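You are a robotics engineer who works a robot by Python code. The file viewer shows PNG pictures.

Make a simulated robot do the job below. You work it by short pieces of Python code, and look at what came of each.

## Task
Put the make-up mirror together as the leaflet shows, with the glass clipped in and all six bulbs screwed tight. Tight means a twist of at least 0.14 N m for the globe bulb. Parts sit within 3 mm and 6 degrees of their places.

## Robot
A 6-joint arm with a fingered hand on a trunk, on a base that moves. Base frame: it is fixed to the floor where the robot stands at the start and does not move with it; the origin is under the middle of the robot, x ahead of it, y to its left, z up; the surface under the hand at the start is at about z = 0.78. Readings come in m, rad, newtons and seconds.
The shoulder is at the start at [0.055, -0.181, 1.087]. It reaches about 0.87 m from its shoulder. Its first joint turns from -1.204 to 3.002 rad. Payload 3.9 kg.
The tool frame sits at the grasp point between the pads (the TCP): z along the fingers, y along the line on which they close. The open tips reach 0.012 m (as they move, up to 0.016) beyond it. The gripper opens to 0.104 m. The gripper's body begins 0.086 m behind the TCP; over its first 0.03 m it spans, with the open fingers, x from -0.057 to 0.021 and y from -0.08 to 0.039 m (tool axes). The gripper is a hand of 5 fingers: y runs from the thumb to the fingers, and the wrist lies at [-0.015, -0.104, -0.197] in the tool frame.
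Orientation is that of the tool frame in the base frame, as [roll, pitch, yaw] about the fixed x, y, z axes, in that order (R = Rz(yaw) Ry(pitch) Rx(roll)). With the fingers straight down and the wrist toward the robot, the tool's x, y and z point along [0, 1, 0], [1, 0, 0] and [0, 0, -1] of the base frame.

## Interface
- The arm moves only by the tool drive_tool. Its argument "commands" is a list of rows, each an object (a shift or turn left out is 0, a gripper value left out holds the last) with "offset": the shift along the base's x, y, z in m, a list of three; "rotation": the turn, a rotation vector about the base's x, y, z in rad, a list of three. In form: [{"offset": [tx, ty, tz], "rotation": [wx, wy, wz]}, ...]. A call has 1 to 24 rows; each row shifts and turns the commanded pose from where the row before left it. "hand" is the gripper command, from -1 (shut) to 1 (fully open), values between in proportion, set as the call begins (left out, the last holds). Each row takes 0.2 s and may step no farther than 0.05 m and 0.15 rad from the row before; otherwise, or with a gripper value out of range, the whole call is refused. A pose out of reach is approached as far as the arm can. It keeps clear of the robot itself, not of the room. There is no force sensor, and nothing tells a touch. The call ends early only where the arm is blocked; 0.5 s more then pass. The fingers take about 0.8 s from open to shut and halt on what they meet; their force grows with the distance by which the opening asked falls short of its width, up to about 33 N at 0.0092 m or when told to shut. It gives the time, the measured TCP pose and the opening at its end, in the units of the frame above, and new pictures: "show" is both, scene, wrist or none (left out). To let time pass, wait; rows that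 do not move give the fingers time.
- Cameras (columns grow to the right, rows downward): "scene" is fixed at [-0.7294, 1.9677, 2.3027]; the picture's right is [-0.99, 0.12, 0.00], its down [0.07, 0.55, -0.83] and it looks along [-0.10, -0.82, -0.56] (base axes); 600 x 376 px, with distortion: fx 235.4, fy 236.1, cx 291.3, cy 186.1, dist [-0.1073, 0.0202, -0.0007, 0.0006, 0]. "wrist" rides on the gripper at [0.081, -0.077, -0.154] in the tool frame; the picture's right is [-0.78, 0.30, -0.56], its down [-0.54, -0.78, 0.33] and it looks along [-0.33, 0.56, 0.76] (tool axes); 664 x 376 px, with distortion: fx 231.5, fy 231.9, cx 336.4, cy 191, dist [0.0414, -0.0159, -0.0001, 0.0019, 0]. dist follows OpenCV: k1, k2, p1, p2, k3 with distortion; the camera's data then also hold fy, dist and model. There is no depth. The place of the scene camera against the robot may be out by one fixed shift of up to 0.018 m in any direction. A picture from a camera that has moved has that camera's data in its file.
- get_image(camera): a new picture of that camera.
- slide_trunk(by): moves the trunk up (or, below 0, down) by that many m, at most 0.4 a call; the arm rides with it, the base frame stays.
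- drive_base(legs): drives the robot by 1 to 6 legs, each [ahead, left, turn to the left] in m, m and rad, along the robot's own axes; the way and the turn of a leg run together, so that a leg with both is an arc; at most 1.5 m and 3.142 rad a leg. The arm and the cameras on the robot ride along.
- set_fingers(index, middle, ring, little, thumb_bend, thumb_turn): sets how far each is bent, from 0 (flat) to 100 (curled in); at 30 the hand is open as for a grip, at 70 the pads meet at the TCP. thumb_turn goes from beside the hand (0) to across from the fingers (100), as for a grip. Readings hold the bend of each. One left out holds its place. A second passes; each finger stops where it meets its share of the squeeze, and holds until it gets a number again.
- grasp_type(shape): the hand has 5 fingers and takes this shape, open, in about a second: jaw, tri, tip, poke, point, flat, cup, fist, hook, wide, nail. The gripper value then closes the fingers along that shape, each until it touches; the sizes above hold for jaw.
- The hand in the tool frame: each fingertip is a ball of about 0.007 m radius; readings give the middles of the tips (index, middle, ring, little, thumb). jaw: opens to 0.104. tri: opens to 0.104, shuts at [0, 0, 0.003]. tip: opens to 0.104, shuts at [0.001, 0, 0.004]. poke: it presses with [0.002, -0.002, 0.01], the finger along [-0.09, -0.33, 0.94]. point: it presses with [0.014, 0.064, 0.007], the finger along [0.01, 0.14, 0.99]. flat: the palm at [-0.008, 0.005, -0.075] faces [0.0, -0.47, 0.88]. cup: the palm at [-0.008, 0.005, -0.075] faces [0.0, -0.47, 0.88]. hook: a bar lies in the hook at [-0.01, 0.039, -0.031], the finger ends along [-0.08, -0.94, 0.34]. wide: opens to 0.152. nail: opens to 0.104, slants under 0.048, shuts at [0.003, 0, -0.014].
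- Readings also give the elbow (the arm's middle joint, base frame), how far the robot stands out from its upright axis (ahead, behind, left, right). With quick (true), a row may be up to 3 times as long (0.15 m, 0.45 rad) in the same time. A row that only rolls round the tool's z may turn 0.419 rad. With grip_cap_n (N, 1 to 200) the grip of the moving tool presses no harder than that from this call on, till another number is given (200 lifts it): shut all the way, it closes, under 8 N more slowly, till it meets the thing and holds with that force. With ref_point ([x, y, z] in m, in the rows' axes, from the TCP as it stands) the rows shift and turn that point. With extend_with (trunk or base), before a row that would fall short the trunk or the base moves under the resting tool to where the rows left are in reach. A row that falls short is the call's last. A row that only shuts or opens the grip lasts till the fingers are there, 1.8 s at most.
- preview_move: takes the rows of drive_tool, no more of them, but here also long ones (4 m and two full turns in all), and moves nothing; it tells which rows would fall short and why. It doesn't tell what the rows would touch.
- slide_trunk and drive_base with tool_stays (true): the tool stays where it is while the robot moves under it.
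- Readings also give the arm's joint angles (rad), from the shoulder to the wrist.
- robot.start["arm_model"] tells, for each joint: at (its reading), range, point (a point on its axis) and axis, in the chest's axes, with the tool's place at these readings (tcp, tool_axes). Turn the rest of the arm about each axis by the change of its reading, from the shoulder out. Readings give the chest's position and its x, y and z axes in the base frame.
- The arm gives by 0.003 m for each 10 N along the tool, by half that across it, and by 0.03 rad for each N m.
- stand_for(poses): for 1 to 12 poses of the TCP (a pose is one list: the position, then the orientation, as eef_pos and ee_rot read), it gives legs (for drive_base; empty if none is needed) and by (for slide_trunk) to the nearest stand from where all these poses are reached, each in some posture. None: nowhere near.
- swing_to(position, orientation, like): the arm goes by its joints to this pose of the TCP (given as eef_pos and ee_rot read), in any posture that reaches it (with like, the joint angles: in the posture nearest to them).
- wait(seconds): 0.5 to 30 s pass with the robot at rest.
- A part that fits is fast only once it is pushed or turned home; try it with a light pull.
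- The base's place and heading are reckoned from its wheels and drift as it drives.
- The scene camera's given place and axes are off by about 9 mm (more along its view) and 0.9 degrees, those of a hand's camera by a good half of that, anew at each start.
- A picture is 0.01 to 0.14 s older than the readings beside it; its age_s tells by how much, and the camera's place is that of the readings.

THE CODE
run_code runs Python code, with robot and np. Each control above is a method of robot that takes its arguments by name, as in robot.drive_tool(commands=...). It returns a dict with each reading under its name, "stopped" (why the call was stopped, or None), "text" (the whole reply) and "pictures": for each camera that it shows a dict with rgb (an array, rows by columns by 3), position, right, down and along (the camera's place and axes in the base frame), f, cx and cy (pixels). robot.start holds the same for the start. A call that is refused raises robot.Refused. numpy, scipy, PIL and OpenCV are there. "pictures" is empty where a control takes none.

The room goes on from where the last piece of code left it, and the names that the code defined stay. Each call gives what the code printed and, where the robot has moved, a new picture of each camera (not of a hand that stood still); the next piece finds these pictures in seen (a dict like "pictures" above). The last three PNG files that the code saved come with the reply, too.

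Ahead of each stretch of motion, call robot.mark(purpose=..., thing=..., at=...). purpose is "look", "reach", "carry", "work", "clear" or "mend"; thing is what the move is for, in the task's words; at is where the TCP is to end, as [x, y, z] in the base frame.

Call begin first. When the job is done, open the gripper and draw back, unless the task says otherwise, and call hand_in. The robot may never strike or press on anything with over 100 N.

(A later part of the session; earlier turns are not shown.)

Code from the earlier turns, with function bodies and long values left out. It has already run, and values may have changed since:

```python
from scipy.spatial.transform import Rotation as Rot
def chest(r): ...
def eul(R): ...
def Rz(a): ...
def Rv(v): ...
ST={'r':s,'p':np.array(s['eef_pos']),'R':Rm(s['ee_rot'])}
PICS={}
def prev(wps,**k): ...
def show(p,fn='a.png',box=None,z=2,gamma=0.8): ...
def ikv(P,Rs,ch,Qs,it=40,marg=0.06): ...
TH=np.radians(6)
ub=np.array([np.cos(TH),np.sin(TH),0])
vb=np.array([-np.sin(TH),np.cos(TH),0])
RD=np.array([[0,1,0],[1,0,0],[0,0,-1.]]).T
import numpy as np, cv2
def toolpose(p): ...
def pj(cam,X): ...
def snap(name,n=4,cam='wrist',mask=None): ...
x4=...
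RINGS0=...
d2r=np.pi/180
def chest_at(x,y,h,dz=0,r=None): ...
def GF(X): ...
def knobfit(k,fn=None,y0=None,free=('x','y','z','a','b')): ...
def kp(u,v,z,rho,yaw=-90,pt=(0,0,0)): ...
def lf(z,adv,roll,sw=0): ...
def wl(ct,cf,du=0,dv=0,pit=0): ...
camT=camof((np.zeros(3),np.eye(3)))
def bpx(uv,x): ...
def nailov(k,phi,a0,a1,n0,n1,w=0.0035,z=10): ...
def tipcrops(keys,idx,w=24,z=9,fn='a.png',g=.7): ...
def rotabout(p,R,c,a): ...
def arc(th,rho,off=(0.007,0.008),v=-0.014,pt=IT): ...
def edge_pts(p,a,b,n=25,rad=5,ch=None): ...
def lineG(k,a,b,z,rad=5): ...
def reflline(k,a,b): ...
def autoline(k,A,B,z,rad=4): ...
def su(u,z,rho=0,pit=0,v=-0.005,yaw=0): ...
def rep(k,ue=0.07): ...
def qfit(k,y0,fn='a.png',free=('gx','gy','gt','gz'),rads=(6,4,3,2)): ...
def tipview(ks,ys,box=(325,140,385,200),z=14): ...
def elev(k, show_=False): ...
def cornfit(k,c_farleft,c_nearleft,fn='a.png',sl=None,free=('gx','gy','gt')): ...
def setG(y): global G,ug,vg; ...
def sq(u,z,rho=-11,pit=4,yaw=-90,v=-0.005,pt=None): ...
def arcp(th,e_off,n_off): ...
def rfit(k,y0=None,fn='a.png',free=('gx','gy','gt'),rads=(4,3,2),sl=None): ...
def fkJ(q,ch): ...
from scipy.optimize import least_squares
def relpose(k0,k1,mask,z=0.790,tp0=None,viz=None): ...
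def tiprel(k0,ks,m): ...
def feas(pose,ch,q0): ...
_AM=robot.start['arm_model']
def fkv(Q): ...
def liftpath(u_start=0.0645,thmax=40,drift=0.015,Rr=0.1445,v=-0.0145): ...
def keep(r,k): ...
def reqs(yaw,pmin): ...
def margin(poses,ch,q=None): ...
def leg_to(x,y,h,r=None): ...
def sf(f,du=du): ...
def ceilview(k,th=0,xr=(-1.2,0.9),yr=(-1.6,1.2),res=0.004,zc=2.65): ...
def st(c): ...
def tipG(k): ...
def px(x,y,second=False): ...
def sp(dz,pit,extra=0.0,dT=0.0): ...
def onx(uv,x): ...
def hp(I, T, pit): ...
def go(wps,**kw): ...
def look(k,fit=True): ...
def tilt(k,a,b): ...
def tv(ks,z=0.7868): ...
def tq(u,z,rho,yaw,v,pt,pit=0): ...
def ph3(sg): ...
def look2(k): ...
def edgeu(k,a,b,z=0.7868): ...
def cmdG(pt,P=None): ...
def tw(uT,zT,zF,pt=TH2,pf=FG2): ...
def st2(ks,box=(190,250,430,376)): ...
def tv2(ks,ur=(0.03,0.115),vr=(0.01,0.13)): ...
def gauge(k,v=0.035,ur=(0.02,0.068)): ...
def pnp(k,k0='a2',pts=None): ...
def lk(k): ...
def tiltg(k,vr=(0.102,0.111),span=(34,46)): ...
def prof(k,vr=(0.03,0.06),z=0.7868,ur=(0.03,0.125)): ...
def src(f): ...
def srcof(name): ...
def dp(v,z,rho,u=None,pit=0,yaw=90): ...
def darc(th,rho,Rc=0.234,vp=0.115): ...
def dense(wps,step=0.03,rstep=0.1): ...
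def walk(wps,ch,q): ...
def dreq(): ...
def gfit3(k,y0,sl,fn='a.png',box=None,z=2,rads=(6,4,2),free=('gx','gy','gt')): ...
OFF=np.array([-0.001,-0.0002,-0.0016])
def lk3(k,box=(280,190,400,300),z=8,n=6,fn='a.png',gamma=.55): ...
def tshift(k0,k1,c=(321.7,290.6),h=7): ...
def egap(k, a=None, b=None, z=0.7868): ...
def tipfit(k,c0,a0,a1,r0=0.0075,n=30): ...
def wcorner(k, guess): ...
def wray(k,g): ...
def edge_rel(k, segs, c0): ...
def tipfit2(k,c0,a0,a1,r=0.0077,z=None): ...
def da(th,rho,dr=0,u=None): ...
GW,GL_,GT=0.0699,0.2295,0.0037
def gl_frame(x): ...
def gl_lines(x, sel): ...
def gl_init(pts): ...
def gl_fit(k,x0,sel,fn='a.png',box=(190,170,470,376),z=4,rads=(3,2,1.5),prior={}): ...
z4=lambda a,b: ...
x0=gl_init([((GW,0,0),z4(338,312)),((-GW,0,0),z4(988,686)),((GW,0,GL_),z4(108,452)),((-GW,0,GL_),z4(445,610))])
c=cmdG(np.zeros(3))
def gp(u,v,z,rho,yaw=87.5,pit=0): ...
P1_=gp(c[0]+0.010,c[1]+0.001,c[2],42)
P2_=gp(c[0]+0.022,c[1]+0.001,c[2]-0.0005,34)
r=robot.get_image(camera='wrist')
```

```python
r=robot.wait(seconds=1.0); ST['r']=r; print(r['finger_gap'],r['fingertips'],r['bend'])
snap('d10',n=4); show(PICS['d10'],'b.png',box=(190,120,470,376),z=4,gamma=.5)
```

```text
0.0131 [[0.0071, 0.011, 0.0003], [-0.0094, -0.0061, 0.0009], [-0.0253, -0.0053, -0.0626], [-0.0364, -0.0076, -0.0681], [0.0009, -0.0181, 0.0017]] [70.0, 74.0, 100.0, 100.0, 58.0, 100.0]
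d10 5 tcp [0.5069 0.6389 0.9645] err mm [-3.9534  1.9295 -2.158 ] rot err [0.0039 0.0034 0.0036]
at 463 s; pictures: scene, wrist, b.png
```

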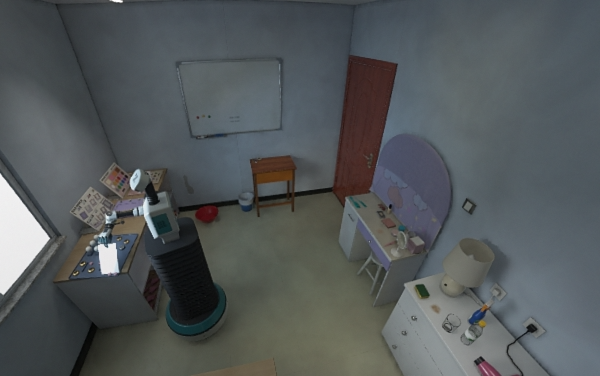

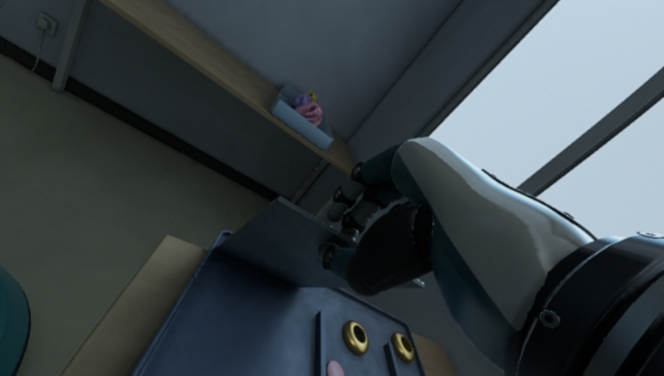

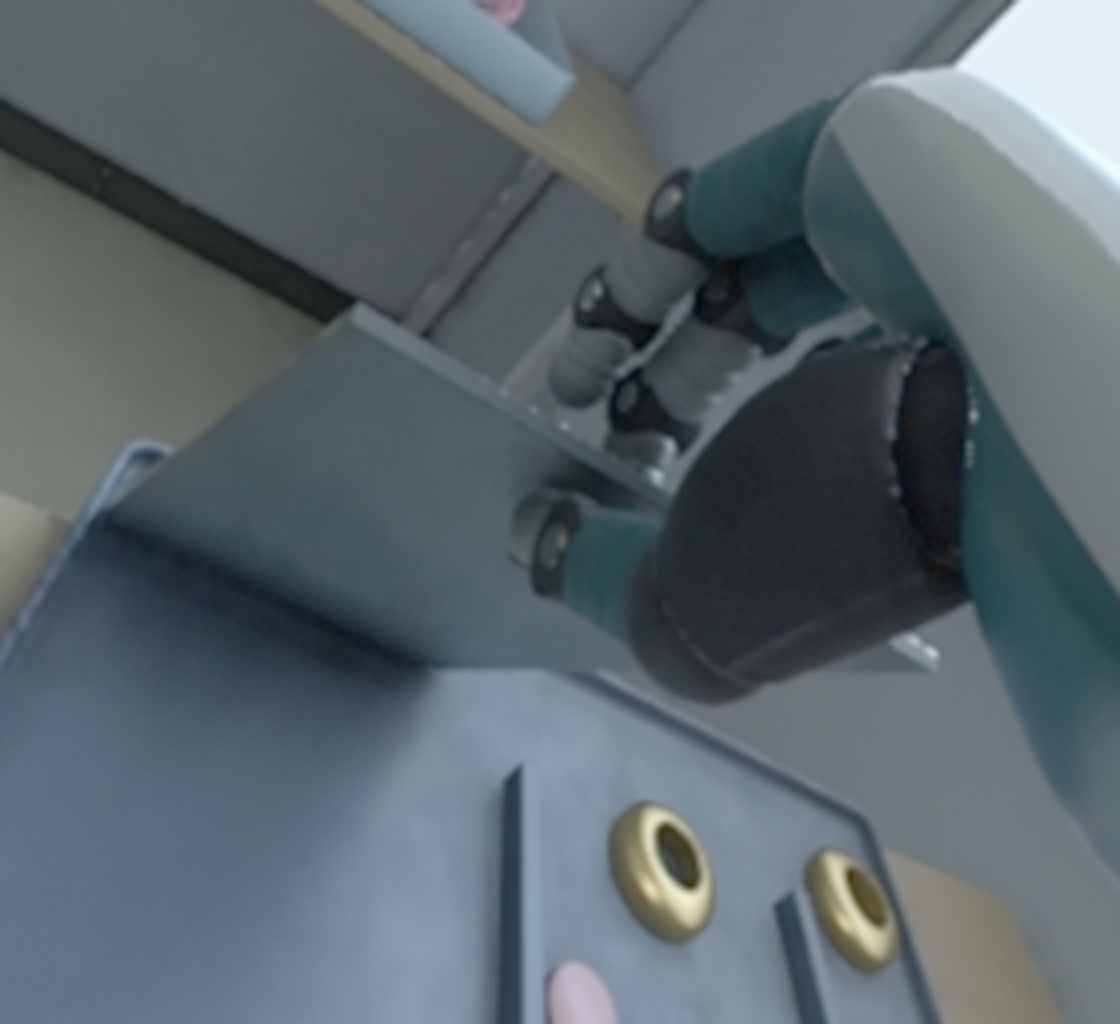

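```python
r=robot.wait(seconds=1.0); ST['r']=r; print(r['finger_gap'],r['fingertips'],r['bend'])
snap('d11',n=4); show(PICS['d11'],'b.png',box=(190,120,470,376),z=4,gamma=.5)
```

```text
0.0085 [[0.0071, 0.0042, -0.0016], [-0.0085, -0.0051, 0.0004], [-0.0251, -0.0046, -0.0635], [-0.0365, -0.0061, -0.0699], [0.0006, -0.0171, 0.0025]] [72.0, 73.0, 100.0, 100.0, 60.0, 100.0]
d11 5 tcp [0.5062 0.6381 0.9653] err mm [-4.7134  1.1173 -1.3473] rot err [0.0041 0.001  0.0086]
at 464 s; pictures: scene, wrist, b.png
```

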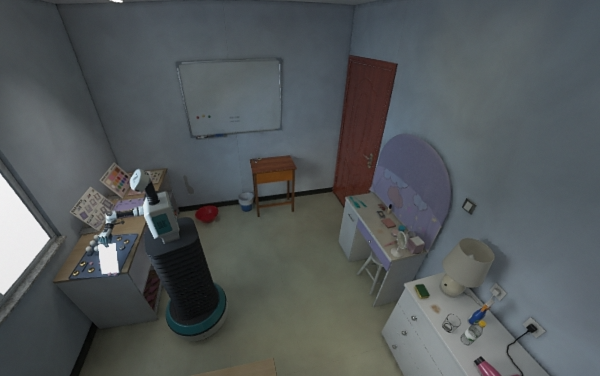

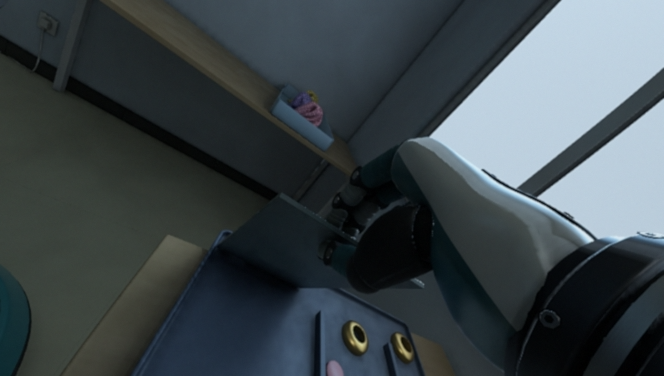

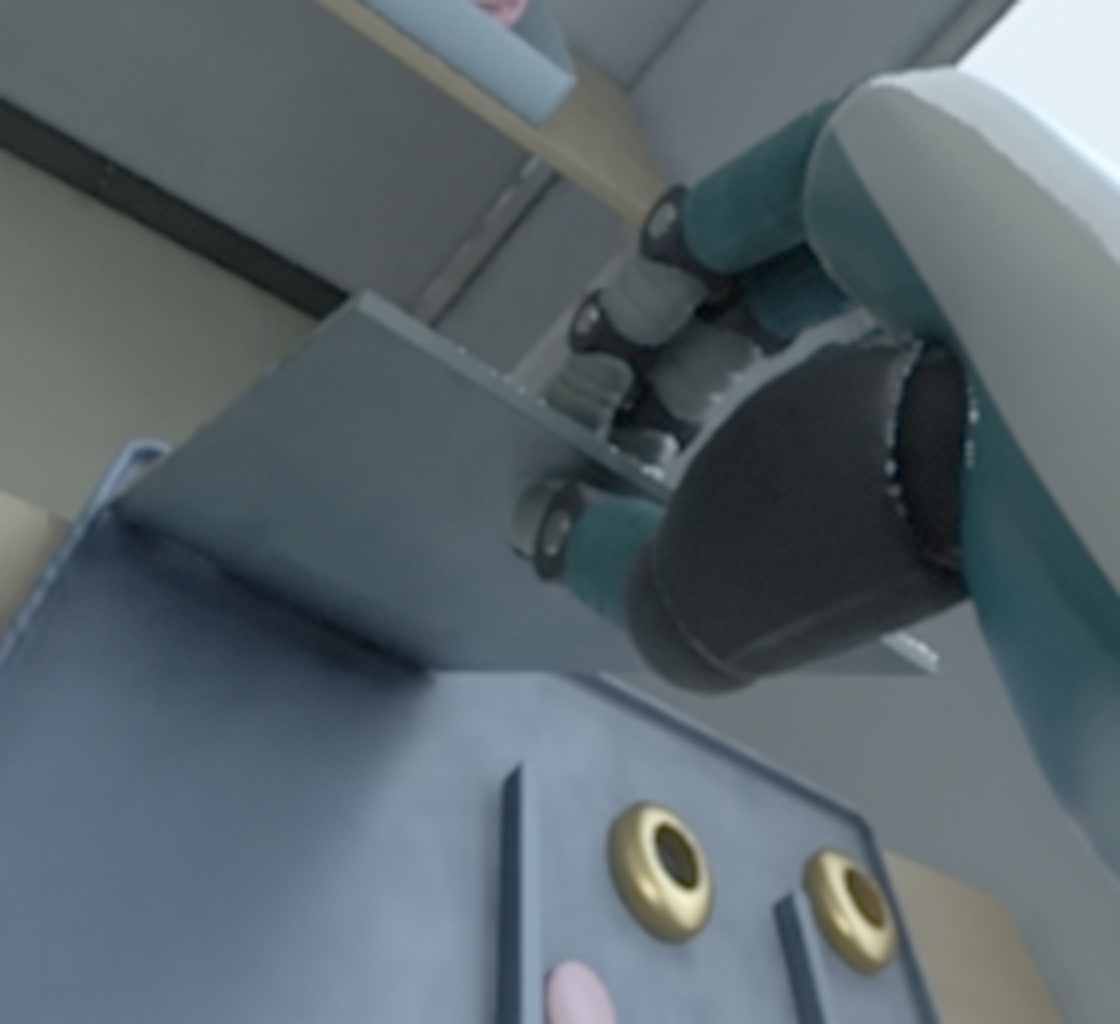

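```python
z4=lambda a,b:(190+a/4-0.5,120+b/4-0.5)
x0=gl_init([((GW,0,0),z4(358,303)),((-GW,0,0),z4(936,673)),((GW,0,GL_),z4(112,508)),((-GW,0,GL_),z4(432,670))])
yg=gl_fit('d11',x0,[('top',0.03,0.4),('top',0.88,0.98),('topf',0.03,0.4),('near',0.05,0.9),('far',0.02,0.15),('far',0.5,0.95)],box=(190,120,470,376))
show(PICS['mat1'],'b.png',z=2)
print(_AM if len(str(_AM))<2500 else str(_AM)[:2500])
```

```text
[-0.0133 -0.0127 -0.0187 -0.005   0.0144  0.0102] [ 0.3  0.  -0.6  0.1 -1.4 -0.6  2.   0.5 -0.   0.   0. ]
n 143 med|r| 0.063 rms 0.357
  x=-12.23(0.28) y=-13.89(0.18) z=-20.17(0.38) a=-8.08(1.94) b=10.41(3.48) c=8.06(2.13)
corners (glass frame, over mat) [[-63.5, 18.4, 191.6], [76.2, 13.4, 189.7], [-61.5, 149.1, 3.0], [78.2, 144.1, 1.0]]
tips in glass coords [[19.3, 17.8, 18.9], [3.6, 8.6, 20.7], [12.6, -3.5, 22.8]]
{'at': [0.60703, 1.18787, 0.0, 1.82649, 1.14686, -1.45944, 0.23649], 'range': [[-1.15192, 2.96706], [-0.40143, 2.56563], [0.0, 0.0], [0.03491, 2.51327], [-2.86234, 2.86234], [-2.00713, 2.00713], [-3.00197, 3.00197]], 'point': [[0.0379, -0.1072, 0.0013], [0.0379, -0.1769, 0.0015], [0.059, -0.2691, -0.0285], [0.1328, -0.4843, -0.0816], [0.217, -0.4881, -0.0249], [0.3792, -0.4993, 0.1159], [0.4195, -0.4996, 0.0784]], 'axis': [[-0.0007, -1.0, 0.004], [-0.8204, -0.0017, -0.5718], [0.0, 0.0, 0.0], [-0.5306, -0.3702, 0.7625], [0.7399, 0.2366, 0.6298], [0.1587, -0.9711, 0.1784], [0.732, -0.0056, -0.6813]], 'slides': [False, False, False, False, False, False, False], 'tcp': [0.5165, -0.4857, -0.0602], 'tool_axes': [[0.001, 1.0, -0.0071], [0.9847, 0.0002, 0.1745], [0.1745, -0.0071, -0.9846]]}
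at 464 s; pictures: a.png, b.png
```

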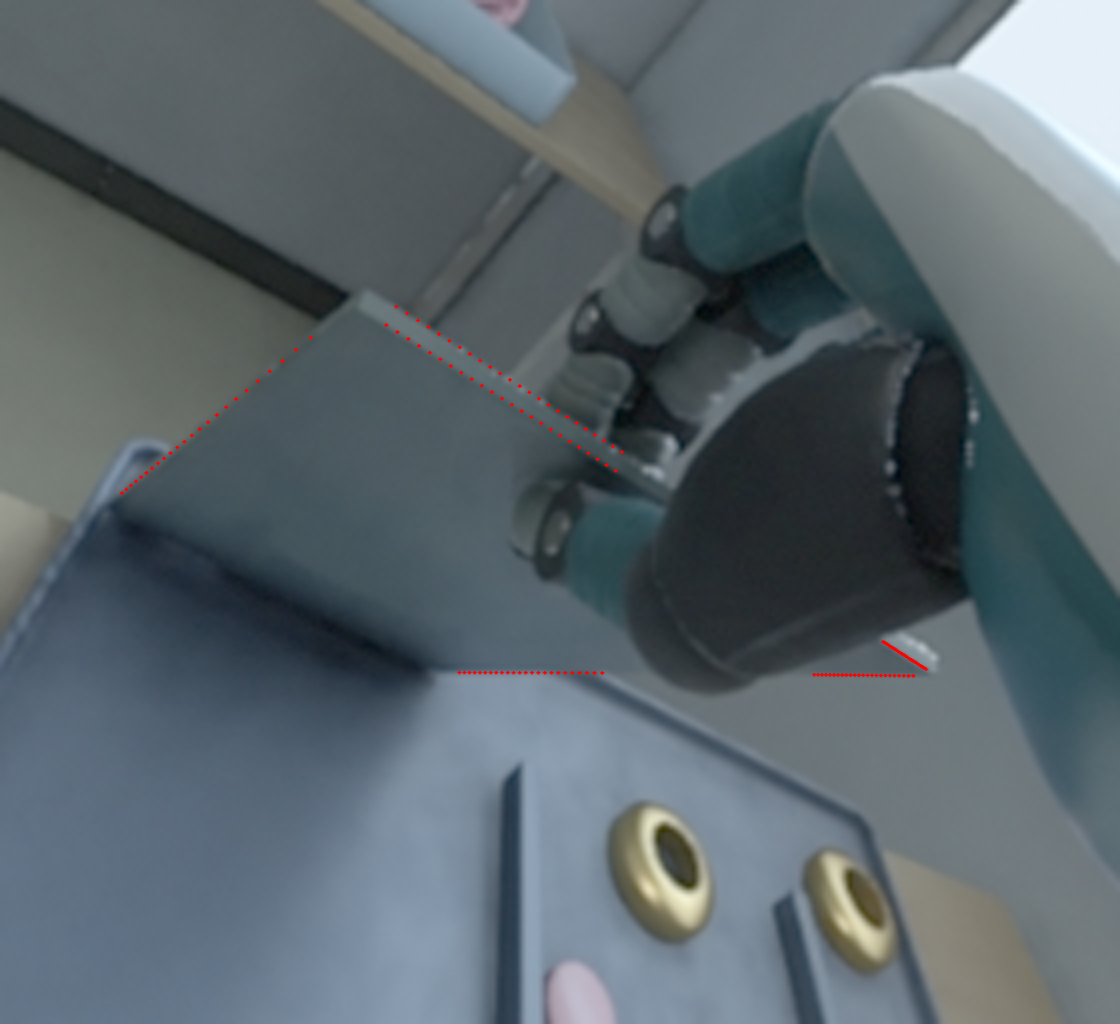

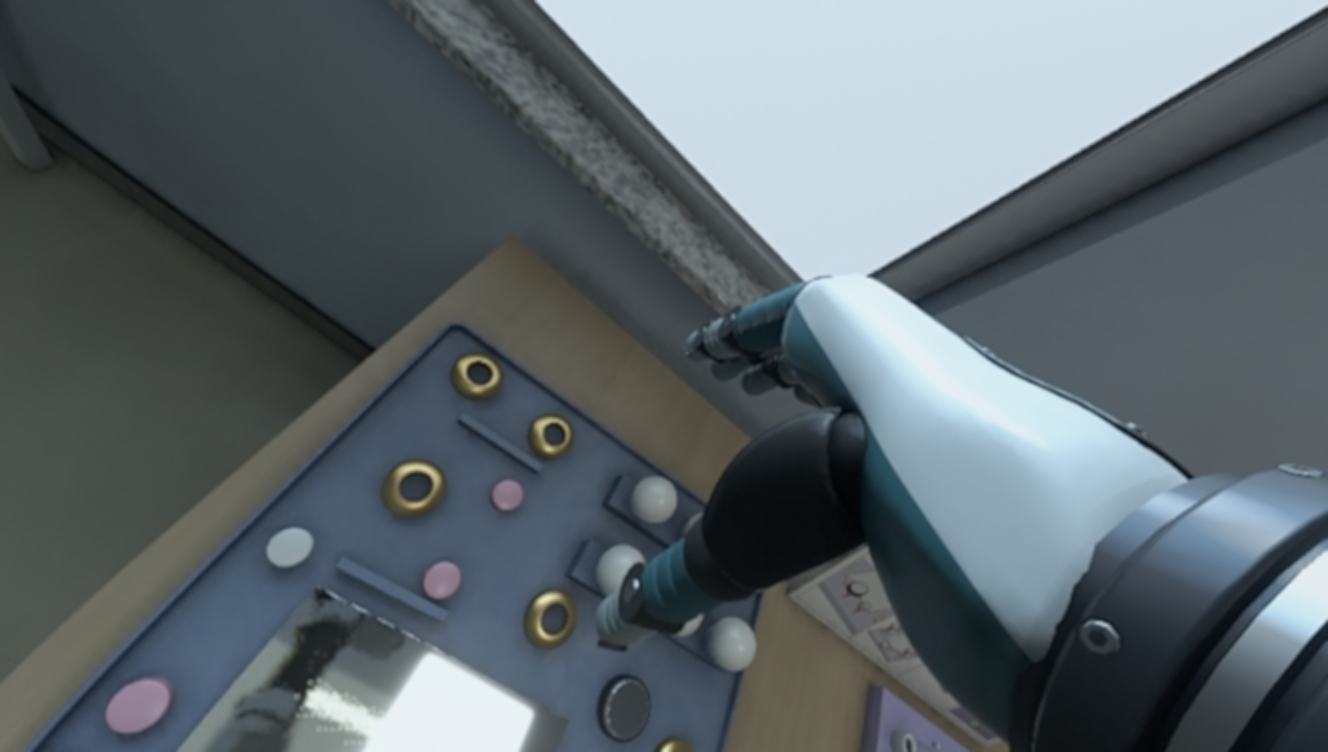

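```python
MO=np.array([x4['ox'],x4['oy'],0]); MR=Rz(x4['th'])
def MW(x,y,z=0): return MO+MR@np.array([x,y,0])+[0,0,0.8012+z]
tg={'s%d%d'%(i,j):MW(a*0.0985,b*0.1145,0.03) for i,a in enumerate((-1,0,1)) for j,b in enumerate((1,-1))}
tg.update({'p%d%d'%(i,j):MW(a*0.1237,b*0.0422,0.01) for i,a in enumerate((-1,1)) for j,b in enumerate((1,-1))})
tg.update({k:np.array([*v[:2],0.795]) for k,v in RINGS0.items()}); tg.update(c1=[0.7257,0.5993,0.795],c2=[0.643,0.594,0.795],c3=[0.507,0.70,0.795],c4=[0.46,0.695,0.795],b1=[0.73,0.47,0.84],b2=[0.745,0.36,0.84],b3=[0.82,0.48,0.84],b4=[0.83,0.37,0.84])
print({k:np.round(v,3).tolist() for k,v in tg.items()})
names=list(tg); TP=np.array([tg[k] for k in names],float); yaws=np.arange(-75,91,15)
def qmarg(Q,e): 
    m=np.min([Q[:,1]+0.17,(Q[:,3]-0.3)/2,2.007-np.abs(Q[:,5]),2.86-np.abs(Q[:,4]),3-np.abs(Q[:,6]),2.51-Q[:,3],np.abs(Q[:,5])-0.3,Q[:,0]+1.15],0); return np.where(e>1e-3,-0.01-5*e,m)
def standtest(u,v,h,dz,up=0.0):
    b=u*ub+v*vb; ch=chest_at(b[0],b[1],h,dz); P=np.repeat(TP+[0,0,up],len(yaws),0); Rs=np.array([Rz(h+y*d2r)@RD for y in yaws]*len(TP))
    Q0=np.tile([0.6,0.4,0,1.3,0.4,-1.4,0.],(len(P),1)); Q0[:,6]=-np.tile(yaws,len(TP))*d2r*0.8
    Q,e=ikv(P,Rs,ch,Q0,it=30,marg=0.0); return qmarg(Q,e).reshape(len(TP),-1)
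out=[]
import time; t0=time.time()
for h in TH+np.array([0,0.3,0.6,0.9,1.2]):
    for v in (0.25,0.32,0.39,0.46):
        for dz in (-0.22,-0.12):
            m=standtest(0.13,v,h,dz).max(1); out.append(((m<0).sum(),m.min().round(2),round(h,2),v,dz,[n for n,a in zip(names,m) if a<0]))
print(time.time()-t0)
for o in sorted(out,key=lambda o:(o[0],-o[1]))[:12]: print(o)
```

```text
{'s00': [0.607, 0.045, 0.831], 's01': [0.63, -0.183, 0.831], 's10': [0.705, 0.054, 0.831], 's11': [0.728, -0.173, 0.831], 's20': [0.803, 0.064, 0.831], 's21': [0.826, -0.164, 0.831], 'p00': [0.59, -0.03, 0.811], 'p01': [0.598, -0.114, 0.811], 'p10': [0.836, -0.005, 0.811], 'p11': [0.844, -0.089, 0.811], 'r2': [0.548, 0.352, 0.795], 'r1': [0.636, 0.318, 0.795], 'r3': [0.667, 0.496, 0.795], 'r5': [0.679, 0.659, 0.795], 'r4': [0.793, 0.603, 0.795], 'r6': [0.787, 0.694, 0.795], 'c1': [0.726, 0.599, 0.795], 'c2': [0.643, 0.594, 0.795], 'c3': [0.507, 0.7, 0.795], 'c4': [0.46, 0.695, 0.795], 'b1': [0.73, 0.47, 0.84], 'b2': [0.745, 0.36, 0.84], 'b3': [0.82, 0.48, 0.84], 'b4': [0.83, 0.37, 0.84]}
3.2769548892974854
(np.int64(5), np.float64(-0.5), np.float64(0.7), 0.46, -0.12, ['s01', 's21', 'p01', 'p11', 'c4'])
(np.int64(5), np.float64(-0.68), np.float64(0.4), 0.46, -0.22, ['s21', 'p11', 'r6', 'c3', 'c4'])
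(np.int64(6), np.float64(-0.28), np.float64(0.7), 0.32, -0.12, ['s00', 's01', 'p00', 'r6', 'c3', 'c4'])
(np.int64(7), np.float64(-0.45), np.float64(0.7), 0.39, -0.22, ['s00', 's01', 's11', 'p00', 'p01', 'c3', 'c4'])
(np.int64(7), np.float64(-0.79), np.float64(0.4), 0.46, -0.12, ['s11', 's21', 'p10', 'p11', 'r6', 'c3', 'c4'])
(np.int64(7), np.float64(-0.82), np.float64(0.4), 0.39, -0.12, ['s21', 'p11', 'r5', 'r4', 'r6', 'c3', 'c4'])
(np.int64(7), np.float64(-1.05), np.float64(0.4), 0.39, -0.22, ['s21', 'p11', 'r5', 'r6', 'c2', 'c3', 'c4'])
(np.int64(7), np.float64(-1.36), np.float64(0.4), 0.32, -0.22, ['r5', 'r4', 'r6', 'c1', 'c2', 'c3', 'c4'])
(np.int64(8), np.float64(-0.69), np.float64(0.7), 0.32, -0.22, ['s00', 's01', 's11', 'p00', 'p01', 'r6', 'c3', 'c4'])
(np.int64(8), np.float64(-0.77), np.float64(1.0), 0.25, -0.12, ['s00', 's01', 's10', 's11', 's21', 'p00', 'p01', 'r6'])
(np.int64(8), np.float64(-0.82), np.float64(0.7), 0.25, -0.22, ['s00', 's01', 'p00', 'p01', 'r4', 'r6', 'c3', 'c4'])
(np.int64(8), np.float64(-0.97), np.float64(0.7), 0.25, -0.12, ['s00', 'p00', 'p01', 'r5', 'r4', 'r6', 'c3', 'c4'])
at 464 s; pictures: none, as the robot has not moved
```

```python
qn=np.array([0.5,0.4,0,1.6,0.5,-1.4,0.])
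def reachall(ch,P,Rs,n=6,q0=qn):
    p0,R0=fkv(q0[None])[:2]; cp,cR=ch; p0=cp+cR@p0[0]; R0=cR@R0[0]
    rv=Rot.from_matrix(Rs@R0.T).as_rotvec(); Q=np.tile(q0,(len(P),1))
    for k in range(1,n+1):
        f=k/n; Q,e=ikv(p0+(P-p0)*f,Rot.from_rotvec(rv*f).as_matrix()@R0,ch,Q,it=5 if k<n else 14,marg=0.0)
    return Q,e
def standtest(u,v,h,dz,up=0.0,TP=TP,ret=False):
    b=u*ub+v*vb; ch=chest_at(b[0],b[1],h,dz); P=np.repeat(TP+[0,0,up],len(yaws),0); Rs=np.array([Rz(h+y*d2r)@RD for y in yaws]*len(TP))
    Q,e=reachall(ch,P,Rs); m=np.where(Q[:,5]>0,-1,qmarg(Q,e)); return (m.reshape(len(TP),-1),Q.reshape(len(TP),-1,7)) if ret else m.reshape(len(TP),-1)
yaws=np.arange(-105,91,15)
out=[]; t0=time.time()
for h in (0.35,0.5,0.65,0.8,0.95):
    for v in (0.28,0.34,0.40,0.46):
        for dz in (-0.22,-0.14,-0.06):
            m=np.minimum(standtest(0.145,v,h,dz),standtest(0.145,v,h,dz,0.05)).max(1); out.append((int((m<0.03).sum()),float(m.min().round(2)),h,v,dz,[n for n,a in zip(names,m) if a<0.03]))
print(time.time()-t0)
for o in sorted(out,key=lambda o:(o[0],-o[1]))[:16]: print(o)
```

```text
12.908207416534424
(6, -0.46, 0.5, 0.46, -0.14, ['s01', 's21', 'p01', 'p11', 'c3', 'c4'])
(7, -0.66, 0.5, 0.46, -0.22, ['s00', 's01', 's21', 'p01', 'p11', 'c3', 'c4'])
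(7, -1.51, 0.5, 0.28, -0.06, ['r5', 'r4', 'r6', 'c1', 'c2', 'c3', 'c4'])
(8, -0.38, 0.65, 0.4, -0.14, ['s00', 's01', 's11', 's21', 'p00', 'p01', 'c3', 'c4'])
(8, -0.49, 0.8, 0.34, -0.06, ['s00', 's01', 's11', 'p00', 'p01', 'r6', 'c3', 'c4'])
(8, -0.52, 0.65, 0.34, -0.14, ['s00', 's01', 's11', 'p00', 'p01', 'r6', 'c3', 'c4'])
(8, -0.55, 0.65, 0.46, -0.14, ['s00', 's01', 's11', 's21', 'p01', 'p11', 'c3', 'c4'])
(8, -0.62, 0.65, 0.34, -0.06, ['s00', 's01', 's11', 'p00', 'r4', 'r6', 'c3', 'c4'])
(8, -0.69, 0.5, 0.4, -0.14, ['s00', 's01', 's21', 'p00', 'p11', 'r6', 'c3', 'c4'])
(8, -0.73, 0.65, 0.4, -0.22, ['s00', 's01', 's10', 's11', 'p00', 'p01', 'c3', 'c4'])
(8, -0.99, 0.35, 0.46, -0.14, ['s11', 's21', 'p10', 'p11', 'r5', 'r6', 'c3', 'c4'])
(8, -1.01, 0.65, 0.28, -0.06, ['s00', 'p00', 'p01', 'r5', 'r4', 'r6', 'c3', 'c4'])
(9, -0.5, 0.5, 0.4, -0.06, ['s01', 's21', 'p01', 'p11', 'r5', 'r4', 'r6', 'c3', 'c4'])
(9, -0.52, 0.8, 0.28, -0.06, ['s00', 's01', 's11', 'p00', 'p01', 'r4', 'r6', 'c3', 'c4'])
(9, -0.57, 0.8, 0.4, -0.06, ['s00', 's01', 's11', 's20', 's21', 'p00', 'p01', 'p11', 'c4'])
(9, -0.73, 0.65, 0.4, -0.06, ['s00', 's01', 's11', 's21', 'p01', 'p11', 'r6', 'c3', 'c4'])
at 464 s; pictures: none, as the robot has not moved
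```

```python
MZ=0.8012
def mpose(x,y,z,yaw=0,rho=0,pit=0,pt=(0,0,0)):
    R0=MR@Rz(yaw*d2r)@RD; R=Rv(pit*d2r*R0[:,1])@Rv(-rho*d2r*R0[:,0])@R0
    return MO+MR@np.array([x,y,0])+[0,0,MZ+z]-R@np.array(pt,float)-OFF,R
FT=np.array([-0.012,-0.010,0.209]); TT=np.array([0,-0.04,0.003])
reqg=[mpose(0.06,0,0.05,0,0,pt=FT),mpose(0.08,0,-0.004,0,5,pt=FT),mpose(0.114,0,-0.004,0,30,pt=FT),mpose(0.114,0,-0.004,0,50,pt=FT),mpose(-0.10,0.012,0.05,0,50,pt=TT),mpose(-0.135,0.012,0.008,0,50,pt=TT),mpose(-0.15,0.012,0.06,0,30,pt=TT)]
out=[]
for h in (0.1,0.3,0.5):
  for u in (0.06,0.10,0.145):
    for v in (0.0,0.07,0.14,0.21,0.28):
      for dz in (0,-0.08):
        b=u*ub+v*vb; ch=chest_at(b[0],b[1],h,dz); Q0,e=reachall(ch,np.array([reqg[0][0]]),np.array([reqg[0][1]]))
        m,Q=walk(reqg,ch,Q0[0]); out.append((float(m.min().round(2)),h,u,v,dz,int(m.argmin()),len(m),Q[0].round(2),Q[-6].round(2)))
for o in sorted(out,key=lambda o:-o[0])[:14]: print(o)
```

```text
(0.29, 0.5, 0.06, 0.14, -0.08, 10, 21, array([ 0.82,  0.64,  0.  ,  1.41,  0.39, -1.63,  0.21]), array([-0.52,  0.78,  0.  ,  1.66, -1.47, -0.6 ,  2.34]))
(0.27, 0.5, 0.145, 0.14, 0, 16, 21, array([ 0.28,  0.88,  0.  ,  1.85,  0.6 , -1.48,  0.57]), array([-0.63,  0.62,  0.  ,  1.56, -1.88, -0.7 ,  2.65]))
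(0.23, 0.5, 0.1, 0.07, -0.08, 0, 21, array([ 0.75,  0.51,  0.  ,  1.65,  0.27, -1.78,  0.31]), array([-0.5 ,  0.51,  0.  ,  1.81, -1.5 , -0.56,  2.06]))
(0.2, 0.5, 0.06, 0.07, -0.08, 17, 21, array([ 0.87,  0.46,  0.  ,  1.42,  0.21, -1.68,  0.23]), array([-0.38,  0.51,  0.  ,  1.71, -1.46, -0.51,  2.02]))
(0.2, 0.5, 0.1, 0.14, 0, 9, 21, array([ 0.49,  0.72,  0.  ,  1.62,  0.48, -1.5 ,  0.38]), array([-0.51,  0.63,  0.  ,  1.47, -1.88, -0.62,  2.66]))
(0.18, 0.5, 0.145, 0.07, 0, 19, 21, array([ 0.43,  0.56,  0.  ,  1.85,  0.32, -1.66,  0.45]), array([-0.55,  0.42,  0.  ,  1.61, -1.94, -0.61,  2.47]))
(0.16, 0.5, 0.1, 0.07, 0, 18, 21, array([ 0.58,  0.5 ,  0.  ,  1.63,  0.26, -1.59,  0.35]), array([-0.42,  0.44,  0.  ,  1.53, -1.91, -0.55,  2.46]))
(0.14, 0.5, 0.06, 0.0, -0.08, 17, 21, array([ 0.92,  0.28,  0.  ,  1.39,  0.03, -1.69,  0.24]), array([-0.27,  0.25,  0.  ,  1.71, -1.5 , -0.44,  1.79]))
(0.14, 0.5, 0.1, 0.0, -0.08, 17, 21, array([ 0.82,  0.29,  0.  ,  1.6 ,  0.04, -1.8 ,  0.28]), array([-0.39,  0.22,  0.  ,  1.81, -1.57, -0.46,  1.83]))
(0.14, 0.5, 0.145, 0.07, -0.08, 0, 21, array([ 0.62,  0.57,  0.  ,  1.87,  0.35, -1.86,  0.42]), array([-0.64,  0.5 ,  0.  ,  1.89, -1.57, -0.62,  2.11]))
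(0.11, 0.5, 0.06, 0.07, 0, 18, 21, array([ 0.71,  0.45,  0.  ,  1.41,  0.22, -1.51,  0.27]), array([-0.31,  0.45,  0.  ,  1.43, -1.92, -0.5 ,  2.48]))
(0.11, 0.5, 0.06, 0.14, 0, 10, 21, array([ 0.66,  0.63,  0.  ,  1.39,  0.4 , -1.45,  0.25]), array([-0.39,  0.63,  0.  ,  1.38, -1.92, -0.55,  2.69]))
(0.11, 0.5, 0.1, 0.0, 0, 18, 21, array([ 0.65,  0.28,  0.  ,  1.58,  0.05, -1.63,  0.32]), array([-0.34,  0.24,  0.  ,  1.53, -1.99, -0.5 ,  2.32]))
(0.11, 0.5, 0.145, 0.0, 0, 19, 21, array([ 0.54,  0.28,  0.  ,  1.79,  0.05, -1.72,  0.35]), array([-0.46,  0.21,  0.  ,  1.62, -2.04, -0.54,  2.35]))
at 464 s; pictures: none, as the robot has not moved
```

```python
reqg=[mpose(0.05,0,0.04,0,0,pt=FT),mpose(0.07,0,-0.004,0,5,pt=FT),mpose(0.114,0,-0.004,0,30,pt=FT),mpose(0.114,0,-0.004,0,45,pt=FT),mpose(-0.10,0.012,0.05,0,45,pt=TT),mpose(-0.135,0.012,0.008,0,45,pt=TT)]
out=[]; t0=time.time()
for h in (0.1,0.3,0.5,0.7):
  for u in (0.03,0.09,0.145):
    for v in (0.07,0.14,0.21,0.28):
      for dz in (0.03,-0.08,-0.18):
        b=u*ub+v*vb; ch=chest_at(b[0],b[1],h,dz); Q0,e=reachall(ch,np.array([reqg[0][0]]),np.array([reqg[0][1]]))
        if e[0]>1e-3: continue
        m,Q=walk(reqg,ch,Q0[0])
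        if m.min()>0.05: out.append((float(np.abs(np.diff(Q,axis=0)).max().round(2)),float(m.min().round(2)),h,u,v,dz,Q[0].round(2),Q[-1].round(2)))
print(time.time()-t0)
for o in sorted(out,key=lambda o:o[0])[:14]: print(o)
```

```text
27.224904775619507
(0.16, 0.22, 0.1, 0.09, 0.14, -0.18, array([ 1.25,  0.05,  0.  ,  1.08,  0.04, -1.68, -0.02]), array([-0.11,  0.12,  0.  ,  2.09,  0.01, -0.55,  0.11]))
(0.16, 0.17, 0.3, 0.09, 0.07, -0.18, array([ 1.13,  0.15,  0.  ,  1.35,  0.02, -1.84,  0.09]), array([-0.25,  0.09,  0.  ,  2.14, -0.42, -0.52,  0.49]))
(0.16, 0.26, 0.5, 0.03, 0.07, -0.18, array([ 1.15,  0.42,  0.  ,  1.22,  0.13, -1.75,  0.13]), array([-0.33,  0.55,  0.  ,  2.  , -0.77, -0.64,  1.32]))
(0.17, 0.1, 0.1, 0.09, 0.21, -0.18, array([ 1.29,  0.18,  0.  ,  0.99,  0.15, -1.64, -0.1 ]), array([-0.16,  0.45,  0.  ,  1.99, -0.02, -0.4 ,  0.46]))
(0.17, 0.12, 0.1, 0.145, 0.14, -0.18, array([ 1.11,  0.06,  0.  ,  1.42,  0.06, -1.88, -0.01]), array([-0.29,  0.15,  0.  ,  2.23, -0.05, -0.51,  0.19]))
(0.17, 0.23, 0.3, 0.03, 0.07, -0.18, array([ 1.31,  0.14,  0.  ,  0.94, -0.01, -1.6 ,  0.07]), array([-0.06,  0.12,  0.  ,  1.97, -0.38, -0.53,  0.48]))
(0.18, 0.16, 0.3, 0.03, 0.14, -0.18, array([ 1.32,  0.27,  0.  ,  0.9 ,  0.09, -1.58, -0.01]), array([-0.16,  0.45,  0.  ,  1.92, -0.43, -0.46,  0.88]))
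(0.19, 0.17, 0.3, 0.09, 0.14, -0.18, array([ 1.12,  0.32,  0.  ,  1.34,  0.17, -1.82,  0.05]), array([-0.39,  0.57,  0.  ,  2.04, -0.7 , -0.47,  1.26]))
(0.2, 0.06, 0.5, 0.09, 0.07, -0.18, array([ 0.99,  0.47,  0.  ,  1.58,  0.22, -1.95,  0.23]), array([-0.54,  0.59,  0.  ,  2.14, -0.92, -0.71,  1.49]))
(0.24, 0.14, 0.5, 0.03, 0.07, -0.08, array([ 0.91,  0.44,  0.  ,  1.3 ,  0.18, -1.6 ,  0.2 ]), array([-0.32,  0.47,  0.  ,  1.65, -1.32, -0.44,  1.86]))
(0.26, 0.22, 0.5, 0.09, 0.07, -0.08, array([ 0.72,  0.51,  0.  ,  1.65,  0.27, -1.76,  0.32]), array([-0.5 ,  0.47,  0.  ,  1.79, -1.39, -0.52,  1.94]))
(0.26, 0.39, 0.7, 0.09, 0.07, 0.03, array([ 0.07,  1.03,  0.  ,  1.8 ,  0.59, -1.3 ,  0.82]), array([-0.56,  0.48,  0.  ,  1.42, -1.78, -0.71,  2.53]))
(0.27, 0.15, 0.5, 0.145, 0.07, -0.08, array([ 0.57,  0.59,  0.  ,  1.92,  0.37, -1.85,  0.46]), array([-0.66,  0.46,  0.  ,  1.9 , -1.51, -0.58,  2.03]))
(0.29, 0.06, 0.3, 0.145, 0.14, -0.08, array([ 0.73,  0.39,  0.  ,  1.71,  0.28, -1.8 ,  0.19]), array([-0.55,  0.59,  0.  ,  1.79, -1.59, -0.39,  2.21]))
at 464 s; pictures: none, as the robot has not moved
```

```python
def gq(u,vf,zf,rho,yaw=87.5): return sq(u,zf,rho,0,yaw,vf,FT)
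print(cmdG(FT))
f0=cmdG(FT); 
ER=[gq(f0[0],0.140,f0[2]+0.001,28),gq(f0[0],0.115,f0[2]+0.002,19),gq(f0[0],0.075,f0[2]+0.003,9),gq(f0[0],0.03,f0[2]+0.004,0),gq(f0[0]+0.01,-0.01,0.06,0)]
for e_ in ER: print(cmdG(np.zeros(3),e_).round(3))
m,Q=walk([(ST['p'],ST['R'])]+ER,chest(ST['r']),np.array(ST['r']['joint angles'])); print(m.round(2),Q[-1].round(2)); prev(ER)
b=0.09*ub+0.10*vb; hh=0.25; bx,by,bh=ST['r']['robot x, y, heading']; leg=leg_to(b[0],b[1],hh); print(b,leg)
ride=(np.array([b[0],b[1],0])+Rz(hh-bh)@(ER[-1][0]-[bx,by,0]),Rz(hh-bh)@ER[-1][1]); print(ride[0],eul(ride[1]),(ride[0]-MO)@MR)
for dz in (0,-0.06,-0.12,-0.17):
    Qq,e=ikv([ride[0]],[ride[1]],chest_at(b[0],b[1],hh,dz),Q[-1] if dz==0 else Qq[0],it=40,marg=0); print(dz,Qq[0].round(2),e.round(4))
m,Q2=walk([ride]+reqg,chest_at(b[0],b[1],hh,-0.17),Qq[0]); print(m.round(2))
```

```text
[0.0152 0.1455 0.0027]
[-0.001  0.051  0.193]
[0.001 0.057 0.206]
[0.002 0.053 0.214]
[0.004 0.041 0.216]
[0.014 0.001 0.269]
[0.65 0.67 0.7  0.65 0.58 0.49 0.39 0.3  0.21 0.21 0.21 0.21] [ 0.47  0.69  0.    1.84  1.34 -1.8  -0.72]
9 every row is in reach
fingertips at the last pose, as now bent (base frame): [[0.521, 0.606, 1.056], [0.537, 0.597, 1.053], [0.553, 0.597, 1.119], [0.565, 0.597, 1.124], [0.527, 0.585, 1.052]]
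[0.0791 0.1089 0.    ] [-0.10204053177526973, -0.5927937497413054, -0.15999999999999998]
[ 0.6009 -0.0777  1.0541] [3.1416 0.     3.006 ] [-0.1171 -0.0066  1.0541]
0 [ 0.47  0.69  0.    1.84  1.34 -1.8  -0.72] [0.]
-0.06 [ 0.6   0.72  0.    1.87  1.42 -1.89 -0.62] [0.]
-0.12 [ 0.75  0.72  0.    1.86  1.49 -2.   -0.52] [0.]
-0.17 [ 0.89  0.7   0.    1.82  1.53 -2.01 -0.45] [0.03]
[-0.16 -0.14 -0.12 -0.11 -0.1  -0.09 -0.07 -0.05 -0.02  0.02  0.05  0.09  0.13  0.17  0.22  0.27  0.33  0.34  0.35  0.36  0.37  0.37  0.38  0.38  0.38  0.37
  0.36  0.33  0.25  0.17]
at 464 s; pictures: scene, wrist
```

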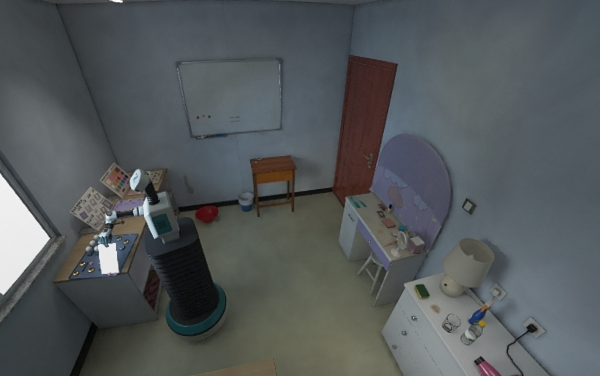

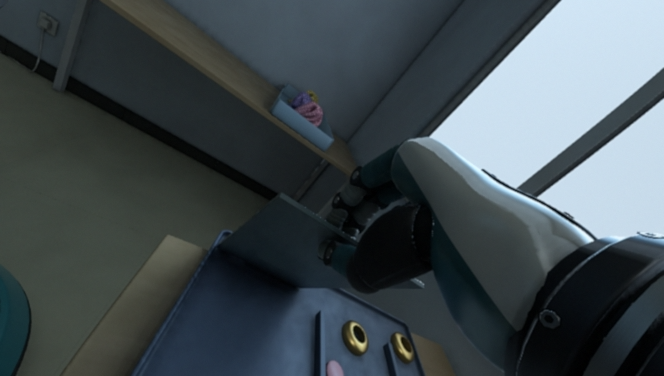

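```python
robot.mark(purpose='carry',thing='glass',at=[float(a) for a in mpose(0.07,0,0,0,5,pt=FT)[0]])
r=go(ER[:4],step=0.012,rstep=0.055); print(r['finger_gap'],r['fingertips'],r['bend'])
snap('d12',n=4); show(PICS['d12'],'b.png',box=(190,120,470,376),z=4,gamma=.5)
```

```text
t 467.2 pos [0.5167, 0.6406, 1.0006] rot [3.14, -0.006, -3.121] gap 0.0077 q [0.4, 0.511, 0.0, 1.868, 1.148, -1.798, -0.761] stopped None
  err mm [ 0.8  0.3 -0.2] rad [ 0.001  0.006 -0.004]
0.0077 [[0.0071, 0.0121, 0.0013], [-0.0111, -0.0157, -0.005], [-0.0248, -0.0044, -0.0661], [-0.0369, -0.0052, -0.0707], [0.0122, -0.0041, -0.0018]] [70.0, 77.0, 100.0, 100.0, 66.0, 96.0]
d12 5 tcp [0.5145 0.6404 1.0001] err mm [-1.3403  0.1059 -0.6517] rot err [-0.0011  0.0082 -0.004 ]
at 467 s; pictures: scene, wrist, b.png
```

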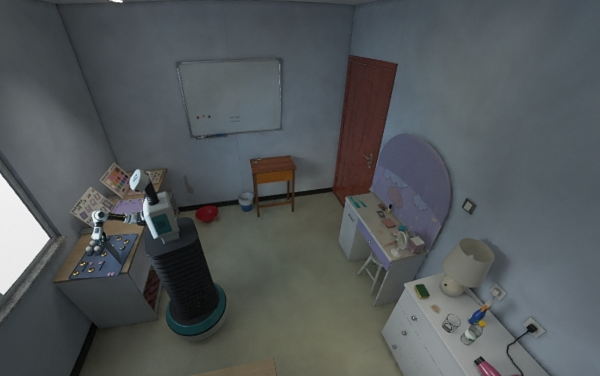

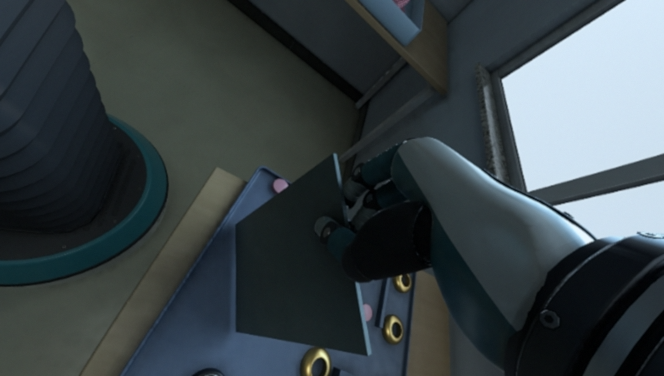

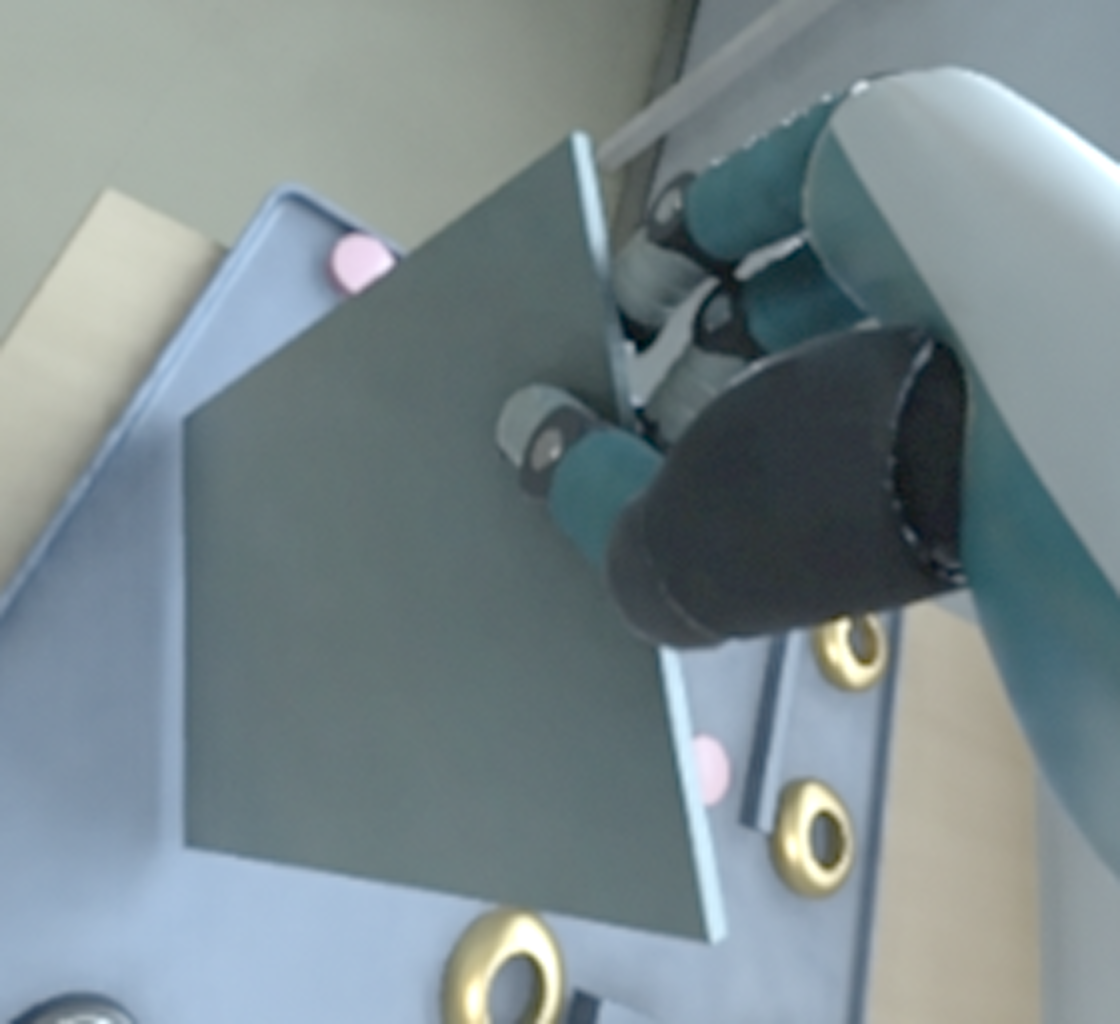

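```python
def gl_init(pts,v0=[-0.012,-0.01,-0.02,0,0,0]):
    X=np.array([p[0] for p in pts],float); uv=np.array([p[1] for p in pts],float)
    f=lambda v:np.r_[(pj(camT,v[:3]+X@Rv(v[3:]).T)-uv).ravel(),0.01*v[3:]]
    s=least_squares(f,v0); print(s.x.round(4),s.fun.round(1)); return dict(zip('xyzabc',s.x))
x0=gl_init([((GW,0,0),z4(572,135)),((-GW,0,0),z4(710,941)),((GW,0,GL_),z4(184,418)),((-GW,0,GL_),z4(186,845))],[-0.0,-0.01,-0.02,0,0,0.8])
yg=gl_fit('d12',x0,[('top',0.03,0.3),('top',0.7,0.98),('near',0.05,0.95),('far',0.02,0.95),('foot',0.05,0.95)],box=(190,120,470,376))
```

```text
[-0.0012 -0.0121 -0.0174  0.1202  0.0339  1.0317] [ 0.   0.1 -0.1 -0.  -0.1 -0.3  0.1  0.3  0.   0.   0. ]
n 116 med|r| 0.065 rms 0.14
  x=-0.85(0.25) y=-12.43(0.19) z=-18.36(0.29) a=122.28(1.19) b=33.58(1.65) c=1033.83(2.08)
corners (glass frame, over mat) [[-29.1, 90.0, 233.2], [36.6, -33.3, 236.9], [-51.5, 71.3, 5.5], [14.2, -52.0, 9.2]]
tips in glass coords [[25.7, 7.9, 18.1], [-7.7, 8.7, 12.7], [14.3, -5.0, 16.8]]
at 467 s; pictures: a.png
```

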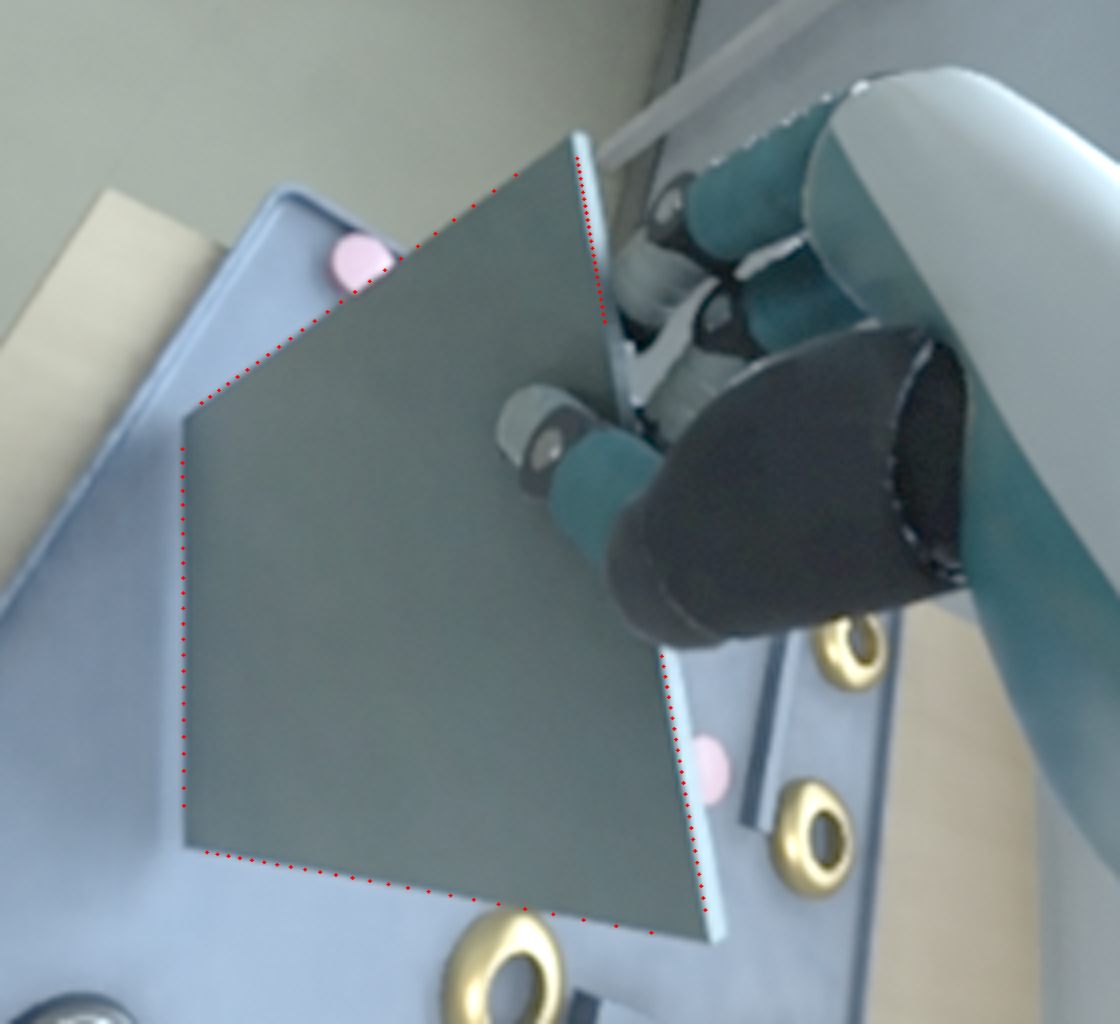

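```python
t,R=toolpose(PICS['d12']); o,Rg=gl_frame(yg)
print('cam pose - cmd',(t-ST['p']).round(4))
OFF=np.array([-0.0015,0.0003,-0.001])
ow=t+R@o-[0,0,0.0073]; Rw=R@Rg
# stand it square on the mat
xw=Rw[:,0]*[1,1,0]; xw/=np.linalg.norm(xw); zw=Rw[:,2]-xw*(Rw[:,2]@xw); zw/=np.linalg.norm(zw); Rw=np.c_[xw,np.cross(zw,xw),zw]
Pa=(ST['p']-[0,0,0.0065],ST['R']); Pb=(ow+Rw@[0.002,0.001,0.019]-OFF,Rw)
print(Pb[0],eul(Rw))
pts=np.array([(0.006,0.0095,0.004),(-0.011,0.012,0.004),(0,-0.0175,0.003),(0,-0.030,-0.019)])
for p_,R_ in dense([Pa,Pb],rstep=0.18): print((((p_+OFF+pts@R_.T)-ow)@Rw*1000).round(0).tolist())
prev([Pa,Pb])
```

```text
cam pose - cmd [-0.0013  0.0001 -0.0007]
[0.515  0.6286 0.9932] [-3.0165  0.      2.1287]
[[23.0, 8.0, 21.0], [16.0, 24.0, 19.0], [-4.0, -1.0, 21.0], [-14.0, -10.0, 0.0]]
[[21.0, 9.0, 21.0], [12.0, 23.0, 20.0], [-3.0, -4.0, 21.0], [-13.0, -15.0, 0.0]]
[[19.0, 9.0, 22.0], [7.0, 22.0, 20.0], [-3.0, -8.0, 22.0], [-11.0, -19.0, 0.0]]
[[17.0, 10.0, 22.0], [3.0, 20.0, 21.0], [-2.0, -11.0, 22.0], [-8.0, -23.0, 0.0]]
[[14.0, 10.0, 22.0], [-1.0, 18.0, 22.0], [-1.0, -13.0, 22.0], [-5.0, -26.0, 0.0]]
[[11.0, 11.0, 23.0], [-5.0, 16.0, 22.0], [1.0, -15.0, 22.0], [-1.0, -28.0, 0.0]]
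[[8.0, 11.0, 23.0], [-9.0, 13.0, 23.0], [2.0, -16.0, 22.0], [2.0, -29.0, -0.0]]
10 every row is in reach
fingertips at the last pose, as now bent (base frame): [[0.521, 0.642, 0.99], [0.508, 0.612, 1.0], [0.532, 0.61, 1.059], [0.538, 0.6, 1.064], [0.505, 0.638, 0.995]]
at 467 s; pictures: scene, wrist
```

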